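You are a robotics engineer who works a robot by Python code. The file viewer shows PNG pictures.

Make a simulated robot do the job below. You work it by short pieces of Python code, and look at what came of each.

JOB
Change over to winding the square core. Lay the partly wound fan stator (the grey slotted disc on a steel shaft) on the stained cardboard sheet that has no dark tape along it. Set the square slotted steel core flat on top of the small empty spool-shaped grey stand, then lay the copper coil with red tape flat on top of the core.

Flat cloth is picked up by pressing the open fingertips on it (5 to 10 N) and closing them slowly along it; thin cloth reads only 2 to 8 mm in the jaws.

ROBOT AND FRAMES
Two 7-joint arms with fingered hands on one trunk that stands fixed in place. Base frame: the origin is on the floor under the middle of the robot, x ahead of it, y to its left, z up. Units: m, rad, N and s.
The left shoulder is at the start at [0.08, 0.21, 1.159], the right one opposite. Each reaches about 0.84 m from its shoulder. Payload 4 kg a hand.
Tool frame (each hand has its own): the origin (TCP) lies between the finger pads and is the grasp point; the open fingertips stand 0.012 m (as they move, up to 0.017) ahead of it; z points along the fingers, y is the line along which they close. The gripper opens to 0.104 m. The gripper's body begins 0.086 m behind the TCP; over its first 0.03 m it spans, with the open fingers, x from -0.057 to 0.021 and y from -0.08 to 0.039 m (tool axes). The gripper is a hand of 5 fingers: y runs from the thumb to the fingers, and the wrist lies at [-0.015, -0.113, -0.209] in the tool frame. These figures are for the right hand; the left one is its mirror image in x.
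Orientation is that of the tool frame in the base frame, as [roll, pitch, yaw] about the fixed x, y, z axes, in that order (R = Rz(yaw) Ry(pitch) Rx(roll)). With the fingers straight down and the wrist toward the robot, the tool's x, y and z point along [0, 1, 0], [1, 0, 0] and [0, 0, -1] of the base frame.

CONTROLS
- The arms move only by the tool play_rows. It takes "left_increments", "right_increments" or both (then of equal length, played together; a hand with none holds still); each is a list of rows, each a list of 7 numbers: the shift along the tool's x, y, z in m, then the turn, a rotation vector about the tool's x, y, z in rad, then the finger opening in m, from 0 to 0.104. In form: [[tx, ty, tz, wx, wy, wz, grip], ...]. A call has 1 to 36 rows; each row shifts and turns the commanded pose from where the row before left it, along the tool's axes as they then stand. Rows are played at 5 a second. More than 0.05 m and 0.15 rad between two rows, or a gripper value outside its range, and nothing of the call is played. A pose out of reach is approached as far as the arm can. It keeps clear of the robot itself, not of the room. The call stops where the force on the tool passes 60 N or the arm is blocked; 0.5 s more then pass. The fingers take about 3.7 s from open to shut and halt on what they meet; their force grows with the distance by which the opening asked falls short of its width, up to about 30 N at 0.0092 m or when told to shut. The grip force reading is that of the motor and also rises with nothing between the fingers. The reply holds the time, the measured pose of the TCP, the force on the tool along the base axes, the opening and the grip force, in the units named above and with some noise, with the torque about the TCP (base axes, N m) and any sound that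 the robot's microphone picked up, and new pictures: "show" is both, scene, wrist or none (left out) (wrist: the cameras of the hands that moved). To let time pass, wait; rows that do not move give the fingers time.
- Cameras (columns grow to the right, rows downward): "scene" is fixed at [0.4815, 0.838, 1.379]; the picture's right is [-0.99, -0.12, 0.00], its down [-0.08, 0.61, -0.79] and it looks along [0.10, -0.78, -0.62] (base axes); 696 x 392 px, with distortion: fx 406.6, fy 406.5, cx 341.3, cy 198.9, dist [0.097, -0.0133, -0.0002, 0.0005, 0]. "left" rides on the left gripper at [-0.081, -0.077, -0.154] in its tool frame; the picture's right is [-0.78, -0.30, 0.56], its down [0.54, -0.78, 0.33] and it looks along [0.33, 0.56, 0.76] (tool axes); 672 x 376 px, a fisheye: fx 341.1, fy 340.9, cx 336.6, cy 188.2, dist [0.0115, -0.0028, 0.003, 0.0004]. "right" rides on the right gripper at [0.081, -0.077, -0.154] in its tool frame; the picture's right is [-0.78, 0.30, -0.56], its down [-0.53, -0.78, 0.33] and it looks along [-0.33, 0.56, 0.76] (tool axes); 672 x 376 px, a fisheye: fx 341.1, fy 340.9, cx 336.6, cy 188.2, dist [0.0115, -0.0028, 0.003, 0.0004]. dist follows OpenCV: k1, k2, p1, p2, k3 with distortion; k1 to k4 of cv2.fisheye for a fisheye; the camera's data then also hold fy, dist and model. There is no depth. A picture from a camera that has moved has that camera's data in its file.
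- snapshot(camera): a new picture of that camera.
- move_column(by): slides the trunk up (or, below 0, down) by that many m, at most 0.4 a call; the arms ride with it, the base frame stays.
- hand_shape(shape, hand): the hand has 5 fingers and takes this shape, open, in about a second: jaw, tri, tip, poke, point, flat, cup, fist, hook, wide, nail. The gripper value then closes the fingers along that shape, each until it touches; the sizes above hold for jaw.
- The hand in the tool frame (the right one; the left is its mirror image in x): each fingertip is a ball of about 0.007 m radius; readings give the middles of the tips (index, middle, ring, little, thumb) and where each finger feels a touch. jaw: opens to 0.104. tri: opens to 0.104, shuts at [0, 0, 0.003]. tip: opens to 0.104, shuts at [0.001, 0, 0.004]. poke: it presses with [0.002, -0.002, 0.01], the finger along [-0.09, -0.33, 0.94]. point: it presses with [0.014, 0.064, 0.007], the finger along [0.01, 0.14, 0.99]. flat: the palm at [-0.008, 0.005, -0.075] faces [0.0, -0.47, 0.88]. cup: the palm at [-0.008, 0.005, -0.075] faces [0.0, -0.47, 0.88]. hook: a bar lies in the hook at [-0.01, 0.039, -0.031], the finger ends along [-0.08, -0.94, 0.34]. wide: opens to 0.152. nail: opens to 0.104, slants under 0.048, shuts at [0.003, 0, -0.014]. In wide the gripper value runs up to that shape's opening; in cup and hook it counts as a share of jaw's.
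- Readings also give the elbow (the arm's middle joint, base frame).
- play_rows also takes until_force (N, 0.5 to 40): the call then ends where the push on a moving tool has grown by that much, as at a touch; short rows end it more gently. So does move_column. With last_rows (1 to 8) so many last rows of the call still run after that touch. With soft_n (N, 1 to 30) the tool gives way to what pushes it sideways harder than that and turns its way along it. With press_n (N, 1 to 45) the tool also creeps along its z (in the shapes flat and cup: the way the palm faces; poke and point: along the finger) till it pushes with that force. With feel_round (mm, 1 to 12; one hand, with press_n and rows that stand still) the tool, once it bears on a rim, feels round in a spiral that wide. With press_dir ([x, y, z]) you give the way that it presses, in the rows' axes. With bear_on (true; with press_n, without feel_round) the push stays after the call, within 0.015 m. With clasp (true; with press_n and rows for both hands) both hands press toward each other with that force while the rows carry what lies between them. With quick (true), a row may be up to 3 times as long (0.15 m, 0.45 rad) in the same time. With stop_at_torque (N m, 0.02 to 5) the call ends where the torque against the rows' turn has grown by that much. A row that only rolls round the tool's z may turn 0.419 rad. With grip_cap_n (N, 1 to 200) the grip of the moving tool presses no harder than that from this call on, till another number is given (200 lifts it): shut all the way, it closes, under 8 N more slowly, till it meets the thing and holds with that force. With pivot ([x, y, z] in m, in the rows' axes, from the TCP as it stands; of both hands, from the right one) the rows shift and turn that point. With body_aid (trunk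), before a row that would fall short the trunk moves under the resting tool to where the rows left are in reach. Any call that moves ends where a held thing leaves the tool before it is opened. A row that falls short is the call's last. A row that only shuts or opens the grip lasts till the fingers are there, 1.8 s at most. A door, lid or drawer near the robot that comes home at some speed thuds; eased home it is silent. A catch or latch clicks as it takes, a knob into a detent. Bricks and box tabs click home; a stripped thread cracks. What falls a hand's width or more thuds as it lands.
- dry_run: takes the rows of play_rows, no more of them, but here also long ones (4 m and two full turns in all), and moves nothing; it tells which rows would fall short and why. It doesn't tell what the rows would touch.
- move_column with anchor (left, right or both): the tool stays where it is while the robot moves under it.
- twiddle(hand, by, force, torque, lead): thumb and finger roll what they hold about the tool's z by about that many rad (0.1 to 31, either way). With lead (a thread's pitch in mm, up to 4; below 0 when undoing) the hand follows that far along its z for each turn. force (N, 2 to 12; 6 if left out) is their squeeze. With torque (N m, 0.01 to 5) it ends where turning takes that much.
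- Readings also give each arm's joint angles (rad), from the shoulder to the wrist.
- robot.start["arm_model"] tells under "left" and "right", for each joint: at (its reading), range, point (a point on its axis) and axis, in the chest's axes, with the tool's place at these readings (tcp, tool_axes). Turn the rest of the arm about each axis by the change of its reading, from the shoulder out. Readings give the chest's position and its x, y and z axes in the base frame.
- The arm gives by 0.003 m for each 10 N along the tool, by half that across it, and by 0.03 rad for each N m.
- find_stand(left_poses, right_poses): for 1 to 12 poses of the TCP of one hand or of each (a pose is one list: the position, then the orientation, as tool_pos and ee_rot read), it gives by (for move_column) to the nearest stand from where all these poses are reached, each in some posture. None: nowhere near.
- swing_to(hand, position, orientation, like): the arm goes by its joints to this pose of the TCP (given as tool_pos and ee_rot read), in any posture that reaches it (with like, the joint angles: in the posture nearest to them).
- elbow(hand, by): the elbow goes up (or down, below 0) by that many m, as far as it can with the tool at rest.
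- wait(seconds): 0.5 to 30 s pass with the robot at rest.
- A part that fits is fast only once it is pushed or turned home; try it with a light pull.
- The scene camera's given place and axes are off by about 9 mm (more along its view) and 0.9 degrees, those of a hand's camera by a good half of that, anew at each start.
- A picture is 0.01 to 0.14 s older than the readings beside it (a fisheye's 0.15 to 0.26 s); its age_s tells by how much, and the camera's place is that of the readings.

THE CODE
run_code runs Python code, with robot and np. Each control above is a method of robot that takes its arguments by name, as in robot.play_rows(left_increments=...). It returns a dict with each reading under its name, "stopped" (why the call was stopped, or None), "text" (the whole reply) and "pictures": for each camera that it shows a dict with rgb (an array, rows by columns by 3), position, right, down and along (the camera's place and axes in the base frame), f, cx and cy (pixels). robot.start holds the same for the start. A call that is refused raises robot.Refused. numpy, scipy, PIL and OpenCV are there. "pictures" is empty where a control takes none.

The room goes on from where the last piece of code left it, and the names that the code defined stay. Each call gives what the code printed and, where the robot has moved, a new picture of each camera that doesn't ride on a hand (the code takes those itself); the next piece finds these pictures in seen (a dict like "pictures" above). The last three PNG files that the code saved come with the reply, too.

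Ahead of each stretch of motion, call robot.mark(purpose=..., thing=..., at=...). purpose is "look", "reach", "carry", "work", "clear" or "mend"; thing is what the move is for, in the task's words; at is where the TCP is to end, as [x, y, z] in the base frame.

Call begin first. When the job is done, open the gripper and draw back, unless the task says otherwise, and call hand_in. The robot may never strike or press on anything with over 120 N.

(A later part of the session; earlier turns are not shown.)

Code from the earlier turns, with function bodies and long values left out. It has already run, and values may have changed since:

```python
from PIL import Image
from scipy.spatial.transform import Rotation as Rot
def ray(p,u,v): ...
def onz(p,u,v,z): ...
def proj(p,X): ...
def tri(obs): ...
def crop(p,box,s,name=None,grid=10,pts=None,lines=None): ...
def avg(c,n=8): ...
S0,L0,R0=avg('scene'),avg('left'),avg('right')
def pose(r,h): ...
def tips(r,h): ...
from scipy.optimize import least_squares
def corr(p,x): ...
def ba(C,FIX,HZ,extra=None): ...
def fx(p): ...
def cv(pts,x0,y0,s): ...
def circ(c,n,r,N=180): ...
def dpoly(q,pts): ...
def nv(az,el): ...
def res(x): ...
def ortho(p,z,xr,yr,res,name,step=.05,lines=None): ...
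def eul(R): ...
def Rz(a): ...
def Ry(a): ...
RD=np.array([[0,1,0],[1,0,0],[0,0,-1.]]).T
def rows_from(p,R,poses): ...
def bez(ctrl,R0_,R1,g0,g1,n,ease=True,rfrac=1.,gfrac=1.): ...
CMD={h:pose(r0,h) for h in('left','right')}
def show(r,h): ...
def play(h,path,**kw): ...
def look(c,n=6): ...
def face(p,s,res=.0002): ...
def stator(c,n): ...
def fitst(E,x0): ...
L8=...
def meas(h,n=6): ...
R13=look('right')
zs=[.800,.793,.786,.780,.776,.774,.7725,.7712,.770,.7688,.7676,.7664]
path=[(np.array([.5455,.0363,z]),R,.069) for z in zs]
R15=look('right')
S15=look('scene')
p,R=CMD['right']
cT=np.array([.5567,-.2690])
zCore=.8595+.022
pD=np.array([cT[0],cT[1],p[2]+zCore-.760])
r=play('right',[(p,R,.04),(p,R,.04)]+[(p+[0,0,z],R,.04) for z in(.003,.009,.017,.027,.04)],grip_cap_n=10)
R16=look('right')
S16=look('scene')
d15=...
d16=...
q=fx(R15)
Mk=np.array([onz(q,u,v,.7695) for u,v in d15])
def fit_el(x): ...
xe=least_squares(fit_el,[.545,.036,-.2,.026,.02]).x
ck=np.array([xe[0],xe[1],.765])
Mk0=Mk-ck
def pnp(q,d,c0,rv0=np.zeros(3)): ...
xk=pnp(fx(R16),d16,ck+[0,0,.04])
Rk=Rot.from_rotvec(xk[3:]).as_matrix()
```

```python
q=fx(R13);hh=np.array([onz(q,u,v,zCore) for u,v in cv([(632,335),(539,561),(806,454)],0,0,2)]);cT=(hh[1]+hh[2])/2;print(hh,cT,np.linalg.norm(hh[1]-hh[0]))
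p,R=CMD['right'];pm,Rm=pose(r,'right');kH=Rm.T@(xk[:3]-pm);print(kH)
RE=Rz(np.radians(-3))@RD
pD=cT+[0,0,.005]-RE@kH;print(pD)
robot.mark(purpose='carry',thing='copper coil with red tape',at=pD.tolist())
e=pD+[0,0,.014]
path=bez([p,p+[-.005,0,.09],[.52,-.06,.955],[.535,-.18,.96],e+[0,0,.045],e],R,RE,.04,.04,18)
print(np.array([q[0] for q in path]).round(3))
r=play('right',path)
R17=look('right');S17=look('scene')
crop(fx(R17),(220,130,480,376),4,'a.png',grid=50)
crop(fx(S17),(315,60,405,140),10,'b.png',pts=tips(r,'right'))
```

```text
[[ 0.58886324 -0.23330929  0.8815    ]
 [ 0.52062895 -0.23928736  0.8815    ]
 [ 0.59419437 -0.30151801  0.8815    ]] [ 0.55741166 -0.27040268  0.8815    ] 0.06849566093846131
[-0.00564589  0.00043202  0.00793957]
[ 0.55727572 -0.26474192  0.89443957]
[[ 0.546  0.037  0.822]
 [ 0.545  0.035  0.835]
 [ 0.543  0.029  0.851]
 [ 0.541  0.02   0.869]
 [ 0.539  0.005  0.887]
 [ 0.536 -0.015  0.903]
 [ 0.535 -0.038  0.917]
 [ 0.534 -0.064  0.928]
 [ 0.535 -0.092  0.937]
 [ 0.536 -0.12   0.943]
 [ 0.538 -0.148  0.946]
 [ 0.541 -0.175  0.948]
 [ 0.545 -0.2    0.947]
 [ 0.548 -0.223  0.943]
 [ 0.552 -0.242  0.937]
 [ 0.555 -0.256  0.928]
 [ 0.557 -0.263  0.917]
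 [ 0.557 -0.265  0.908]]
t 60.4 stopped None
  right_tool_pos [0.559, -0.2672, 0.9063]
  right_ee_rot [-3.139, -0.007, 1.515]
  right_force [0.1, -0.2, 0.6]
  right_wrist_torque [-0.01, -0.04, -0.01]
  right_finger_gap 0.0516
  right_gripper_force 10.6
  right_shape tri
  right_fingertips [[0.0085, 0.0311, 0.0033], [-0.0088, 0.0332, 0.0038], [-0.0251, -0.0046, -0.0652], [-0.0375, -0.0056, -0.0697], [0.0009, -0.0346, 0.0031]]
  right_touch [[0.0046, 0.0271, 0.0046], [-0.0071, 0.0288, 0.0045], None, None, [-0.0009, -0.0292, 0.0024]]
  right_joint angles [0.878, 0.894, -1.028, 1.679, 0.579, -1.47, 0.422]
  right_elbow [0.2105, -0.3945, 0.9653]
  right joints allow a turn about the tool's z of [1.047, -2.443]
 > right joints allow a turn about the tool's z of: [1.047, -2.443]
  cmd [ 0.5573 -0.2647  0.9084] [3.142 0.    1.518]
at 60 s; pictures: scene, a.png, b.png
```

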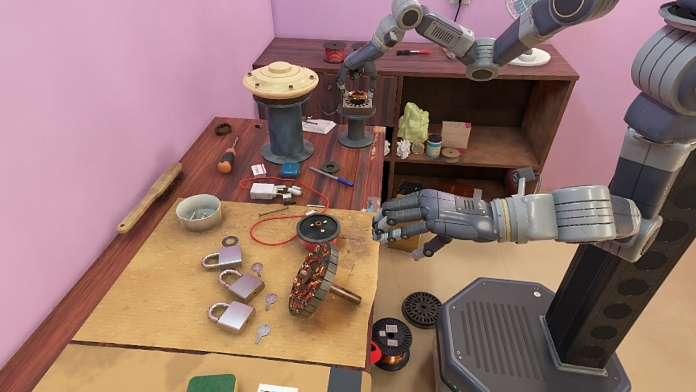

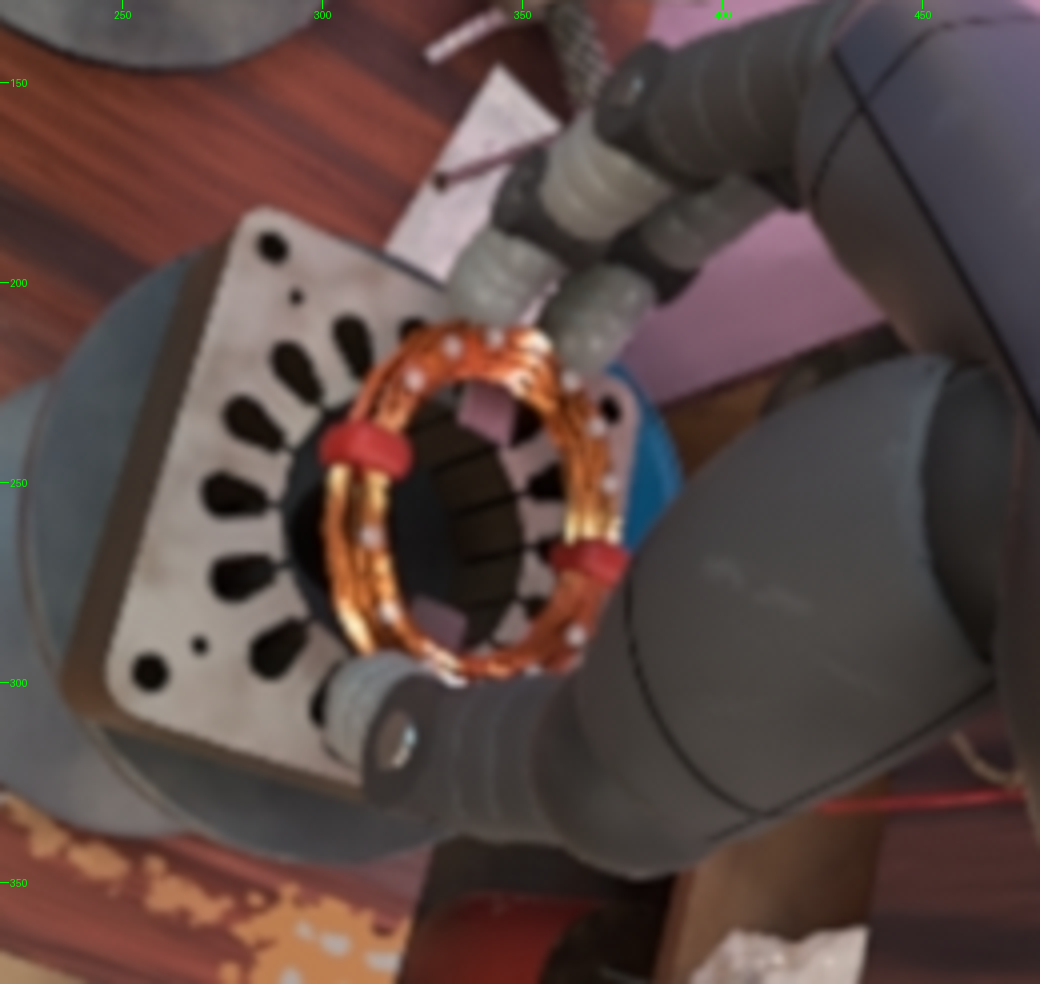

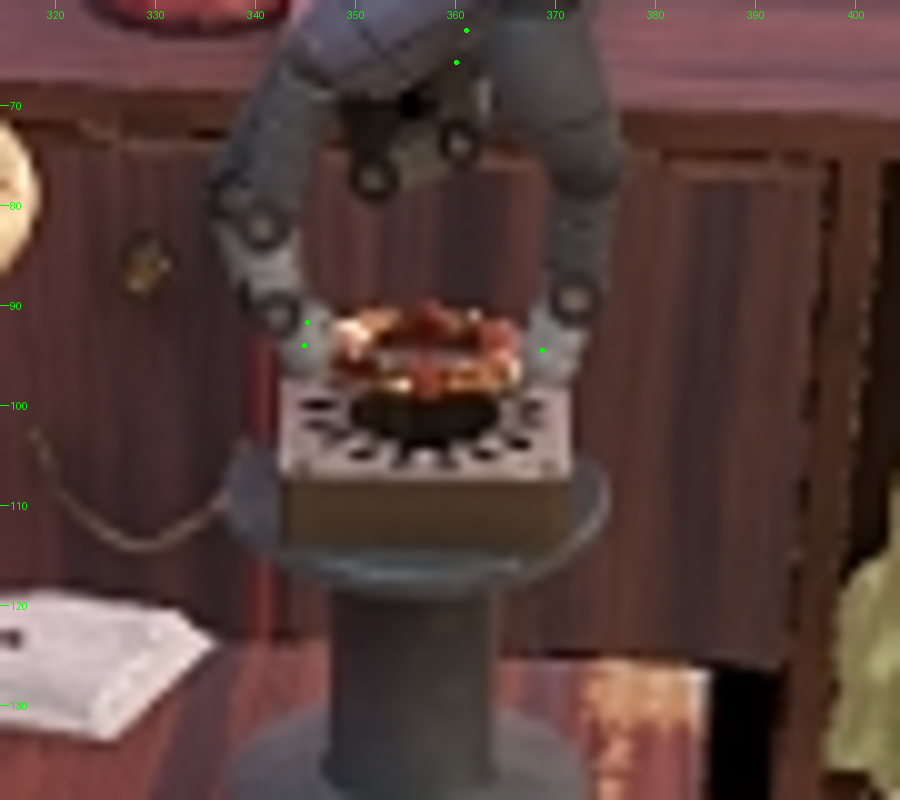

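```python
q=fx(R17)
hh=np.array([onz(q,u,v,zCore) for u,v in cv([(272,247),(150,673),(609,409)],220,130,4)]);cT2=(hh[1]+hh[2])/2;print(cT2,np.linalg.norm(hh[1]-hh[0]),np.linalg.norm(hh[2]-hh[0]))
d17=cv([(414,379),(452,347),(495,338),(536,347),(571,380),(597,426),(610,483),(577,635),(533,671),(433,661),(389,611),(371,537)],220,130,4)
xk2=pnp(q,d17,cT2+[0,0,.017],np.array([0,0,.3]))
dl=cT2-xk2[:3];print(dl)
p,R=CMD['right']
if np.hypot(*dl[:2])<.006:
    path=[(p+[dl[0]*f,dl[1]*f,-dz],R,.04) for f,dz in [(.4,.003),(.8,.006),(1,.0085)]+[(1,.0085+.0012*i) for i in range(1,9)]]
    r=play('right',path,until_force=2.5)
R18=look('right');S18=look('scene')
crop(fx(R18),(220,130,480,376),4,'a.png',grid=50)
crop(fx(S18),(315,60,405,140),10,'b.png',pts=tips(r,'right'))
```

```text
[ 0.55703971 -0.26989806  0.8815    ] 0.06813472881007991 0.06760477662885994
[ 0.5577 -0.2721  0.8983] [ 2.  -0.5 14.9] 0.28558544860920776
[-0.00061529  0.00219182 -0.01684725]
t 62.7 stopped stopped in row 9 (right hand): the force on the tool changed by as much as was asked; the commanded pose now lies on the row's line, as far along as the tool got
  right_tool_pos [0.5568, -0.2643, 0.8927]
  right_ee_rot [-3.137, -0.005, 1.514]
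  right_force [0.3, -0.1, 0.4]
  right_wrist_torque [0.03, -0.02, 0.02]
  right_finger_gap 0.0505
  right_gripper_force 9.5
  right_shape tri
  right_fingertips [[0.0084, 0.0307, 0.0049], [-0.0075, 0.0327, 0.0033], [-0.0251, -0.0046, -0.0652], [-0.0375, -0.0056, -0.0697], [-0.0002, -0.0336, 0.0031]]
  right_touch [[0.0061, 0.0268, 0.0048], [-0.0064, 0.0295, 0.0042], None, None, [-0.0009, -0.0283, 0.0027]]
  right_joint angles [0.885, 0.86, -1.045, 1.677, 0.552, -1.447, 0.419]
  right_elbow [0.2064, -0.3913, 0.9581]
  right joints allow a turn about the tool's z of [2.793, -2.443]
 > right joints allow a turn about the tool's z of: [2.793, -2.443]
 > stopped in row 9 (right hand): the force on the tool changed by as much as was asked; the commanded pose now lies on the row's line, as far along as the tool got
  cmd [ 0.5568 -0.2643  0.8927] [-3.137 -0.005  1.514]
at 63 s; pictures: scene, a.png, b.png
```

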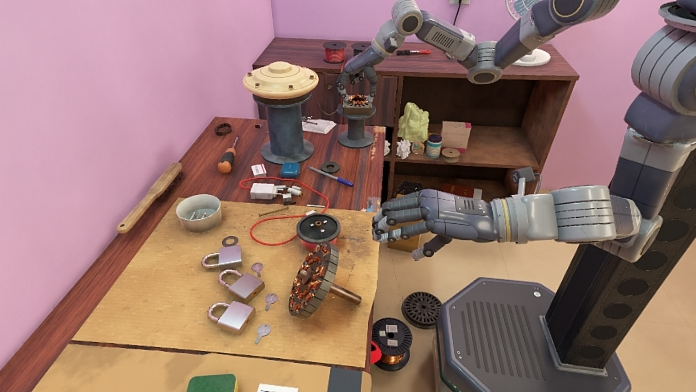

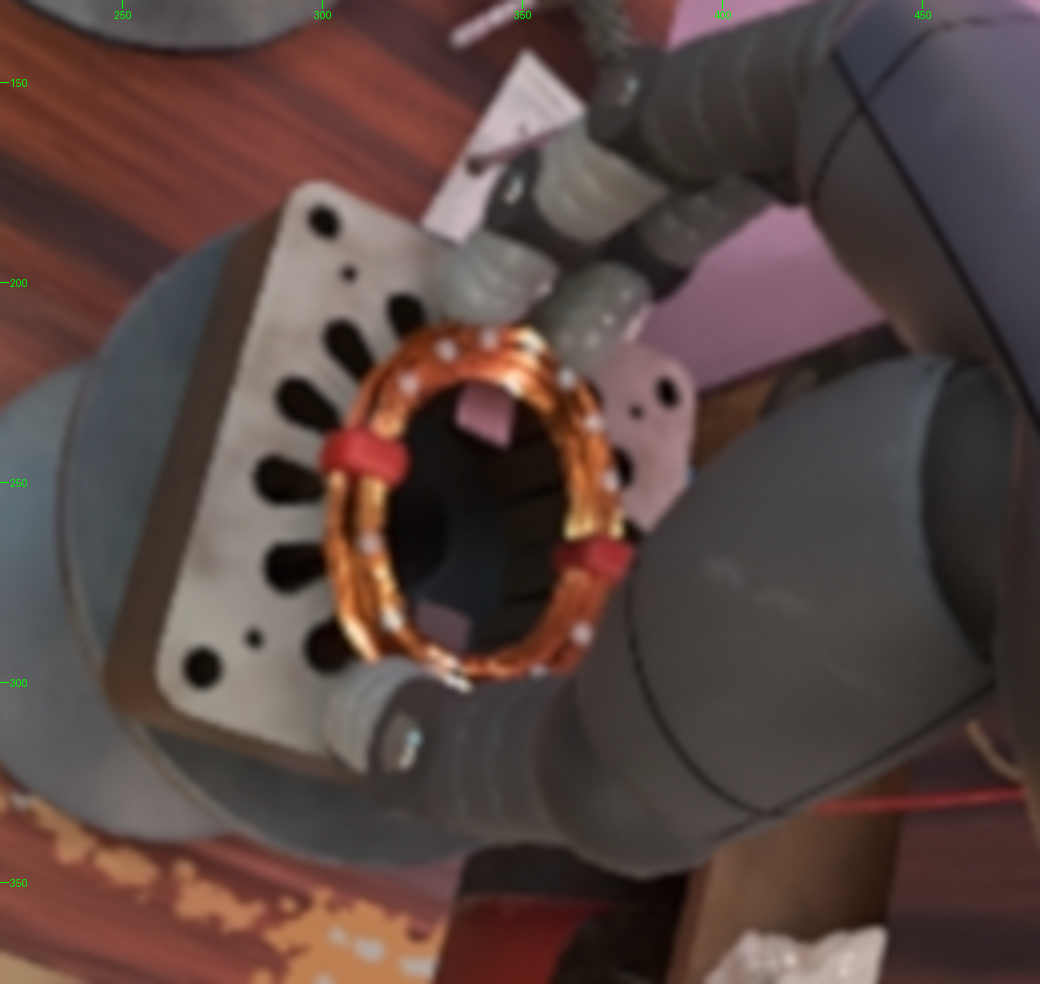

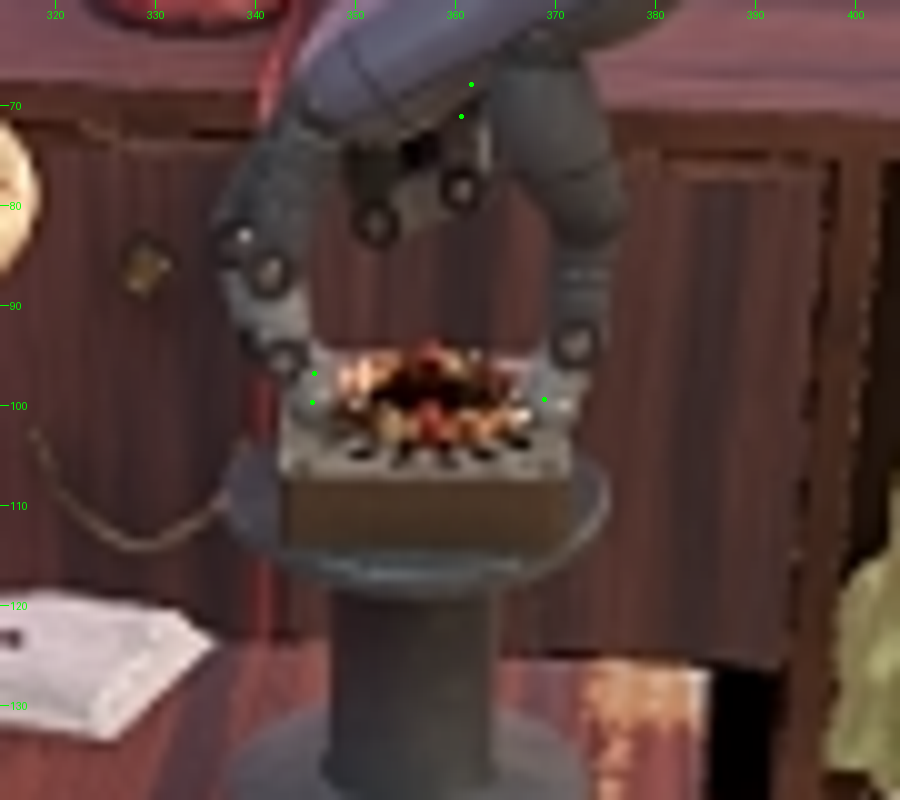

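```python
p,R=CMD['right']
e=np.array([.49,-.30,1.0])
robot.mark(purpose='clear',thing='copper coil with red tape',at=e.tolist())
u=p+[0,0,.002]
path=[(p,R,.06),(p+[0,0,.0005],R,.066),(p+[0,0,.001],R,.072),(u,R,.078)]+bez([u,u+[0,0,.06],u+[-.01,-.005,.09],e],R,R,.078,.1,11)
d=robot.dry_run(right_increments=rows_from(p,R,path))['text'];print(d)
if 'every row is in reach' in d:
    r=play('right',path)
R19=look('right');S19=look('scene');L19=look('left')
crop(fx(R19),(0,0,672,376),2,'a.png',grid=0)
Image.fromarray(np.hstack([np.array(crop(q,(100,50,400,380),3,grid=0)) for q in(S0,S19)])).save('b.png')
crop(fx(L19),(0,0,672,376),2,'c.png',grid=0)
```

```text
every row is in reach
right fingertips at the last pose, as now bent (base frame): [[0.522, -0.292, 0.997], [0.523, -0.309, 0.997], [0.484, -0.325, 1.066], [0.483, -0.337, 1.071], [0.456, -0.298, 0.998]]
t 67.8 stopped None
  right_tool_pos [0.4911, -0.2991, 1.0001]
  right_ee_rot [-3.138, -0.007, 1.514]
  right_force [-0.2, -0.2, -0.5]
  right_wrist_torque [-0.04, 0.02, 0.02]
  right_finger_gap 0.0956
  right_gripper_force 0.1
  right_shape tri
  right_fingertips [[0.0084, 0.0542, 0.0044], [-0.0088, 0.0566, 0.004], [-0.0252, -0.0071, -0.0552], [-0.0352, -0.0084, -0.0618], [-0.0007, -0.0571, 0.0022]]
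  right_joint angles [0.991, 1.023, -0.848, 1.906, 0.791, -1.777, 0.408]
  right_elbow [0.2052, -0.4257, 0.9969]
  right joints allow a turn about the tool's z of [1.571, -2.618]
 > right joints allow a turn about the tool's z of: [1.571, -2.618]
  cmd [ 0.49 -0.3   1.  ] [-3.137 -0.005  1.514]
at 68 s; pictures: scene, a.png, b.png, c.png
```

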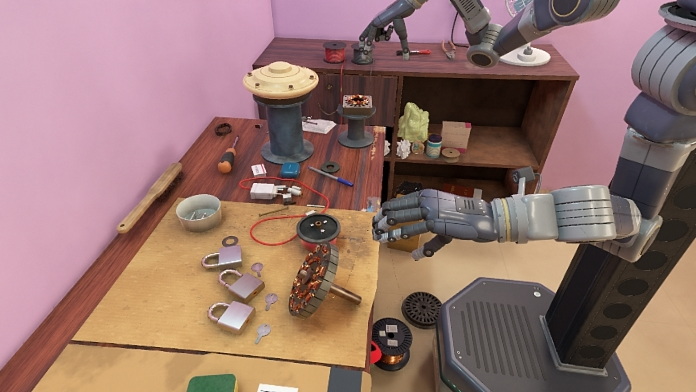

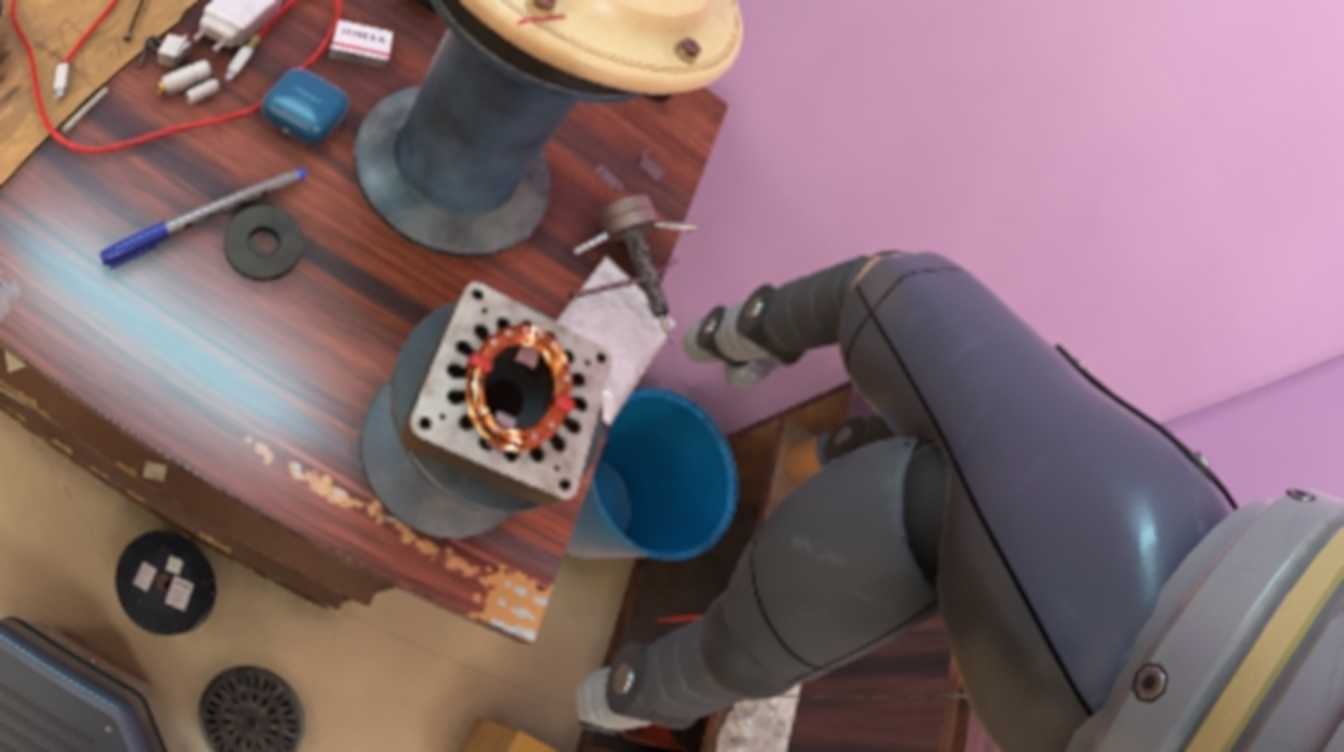

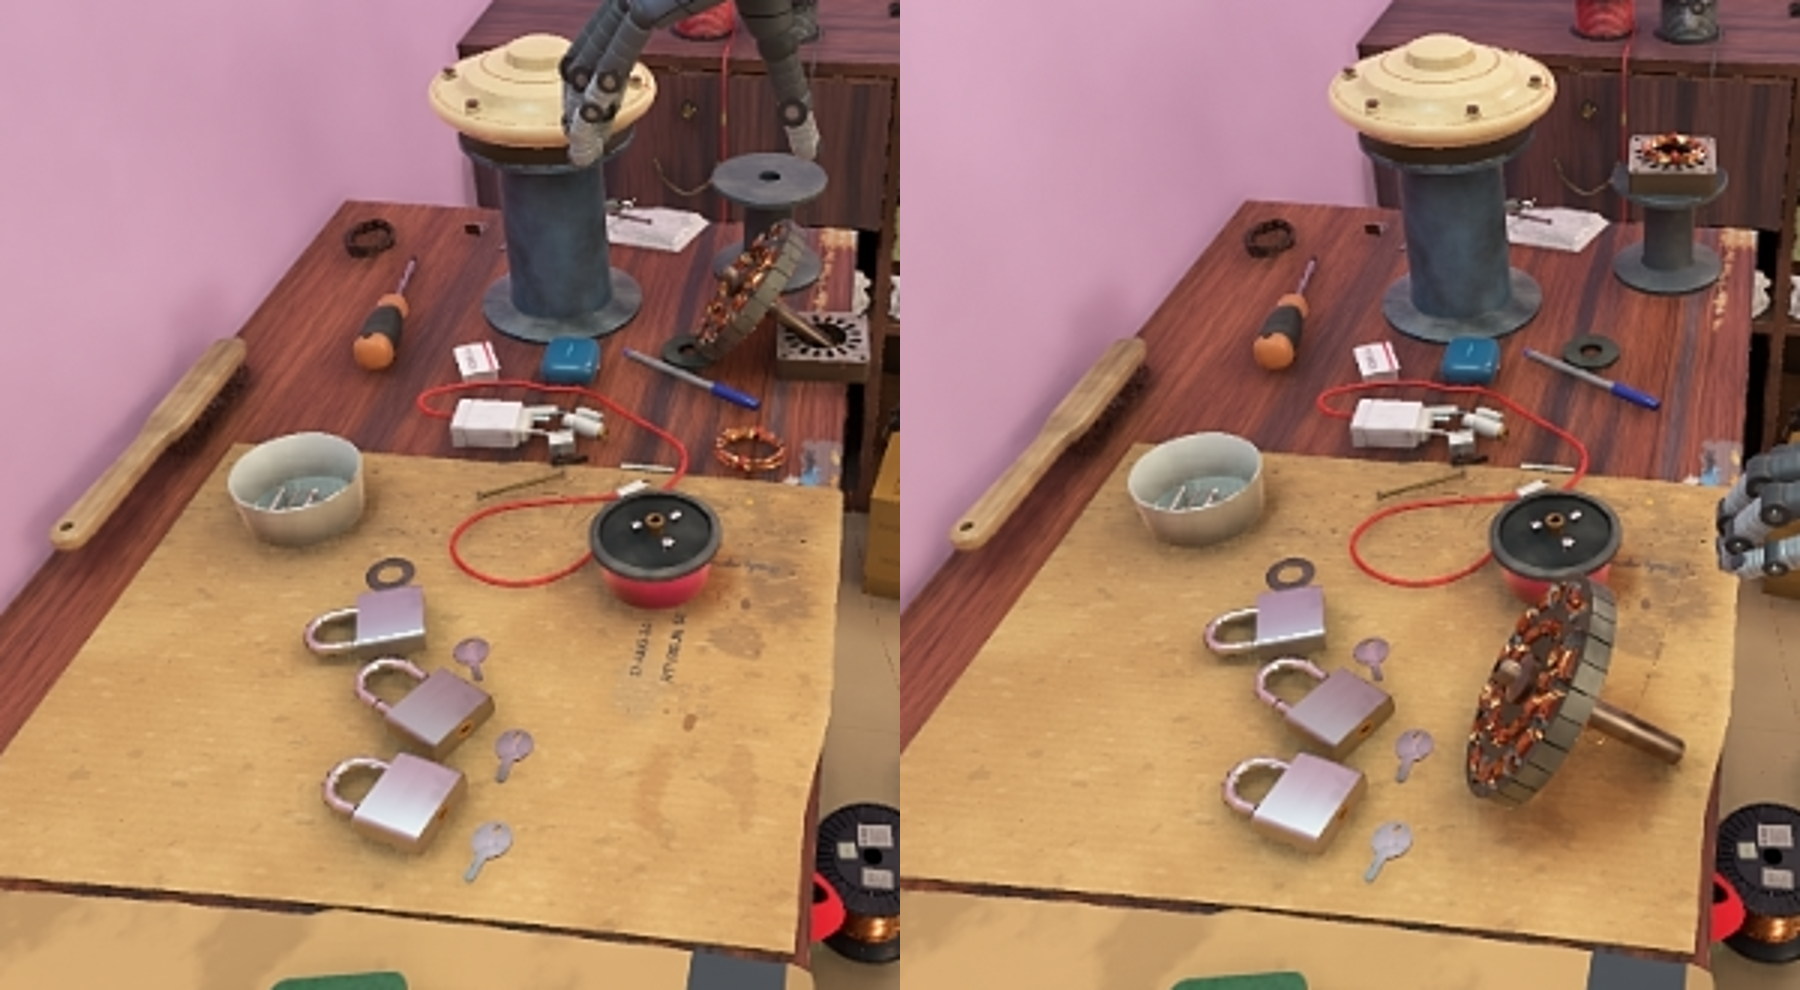

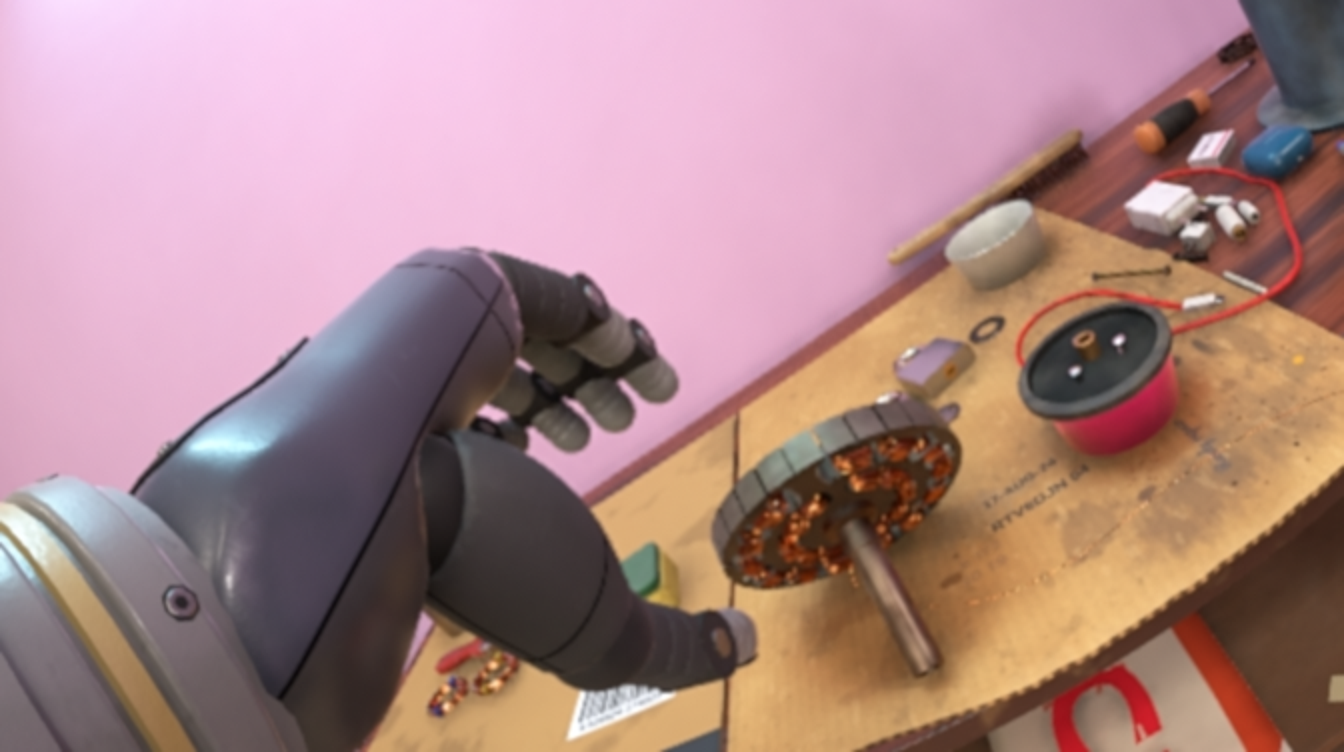

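```python
crop(fx(R19),(185,130,320,270),7,'a.png',grid=0)
crop(fx(S19),(325,80,390,130),14,'b.png',grid=0)
a_=crop(L8,(340,180,500,350),4,grid=0);b_=crop(L19,(340,180,500,350),4,grid=0)
Image.fromarray(np.hstack([np.array(a_),np.array(b_)])).save('c.png')
```

```text
at 68 s; pictures: a.png, b.png, c.png
```

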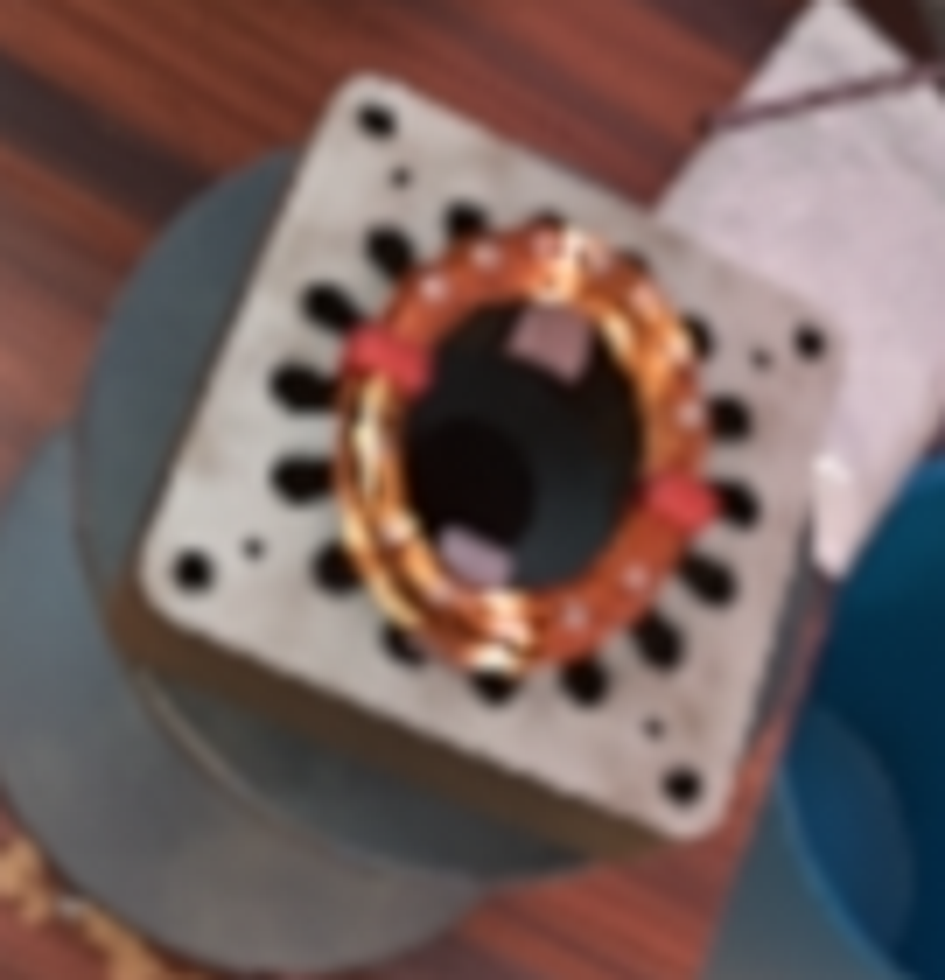

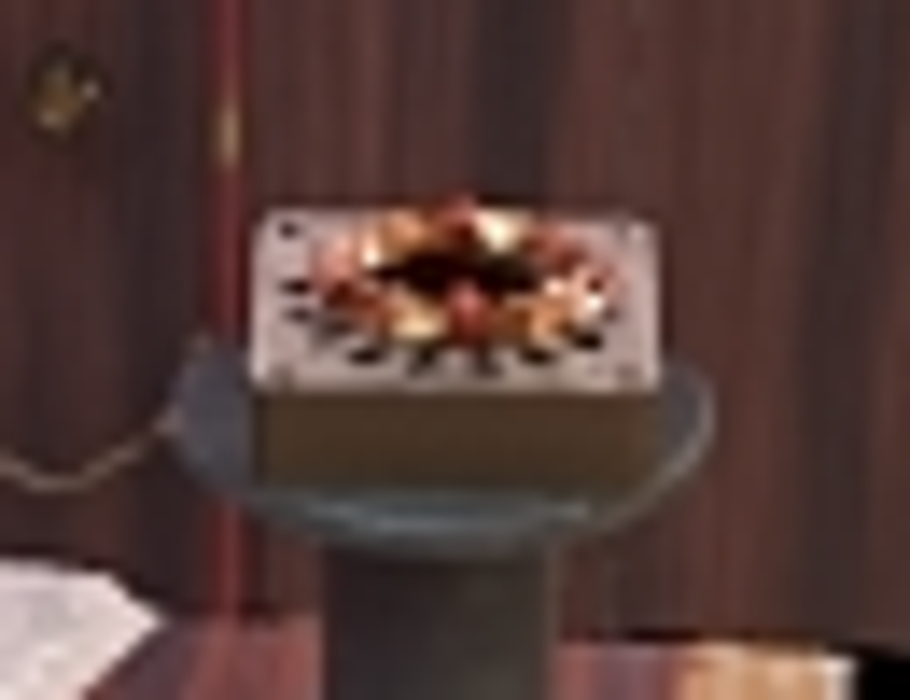

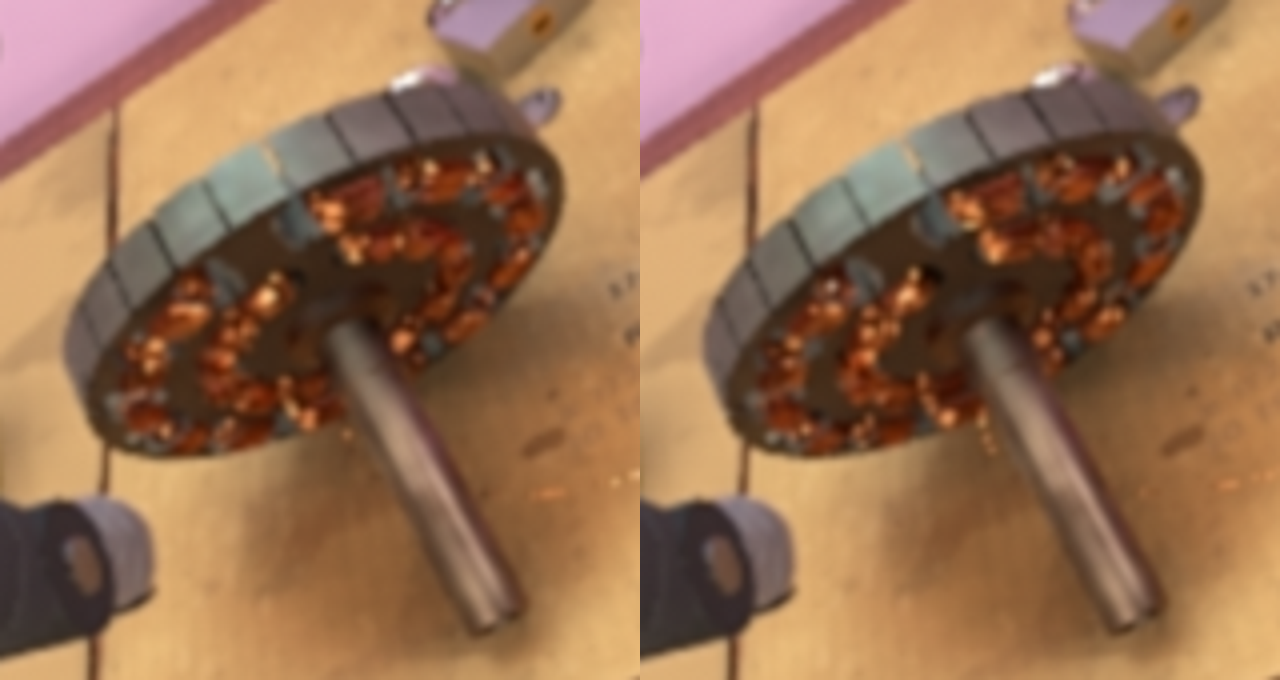

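Request:
hand_in()

```text
Handed in.
```

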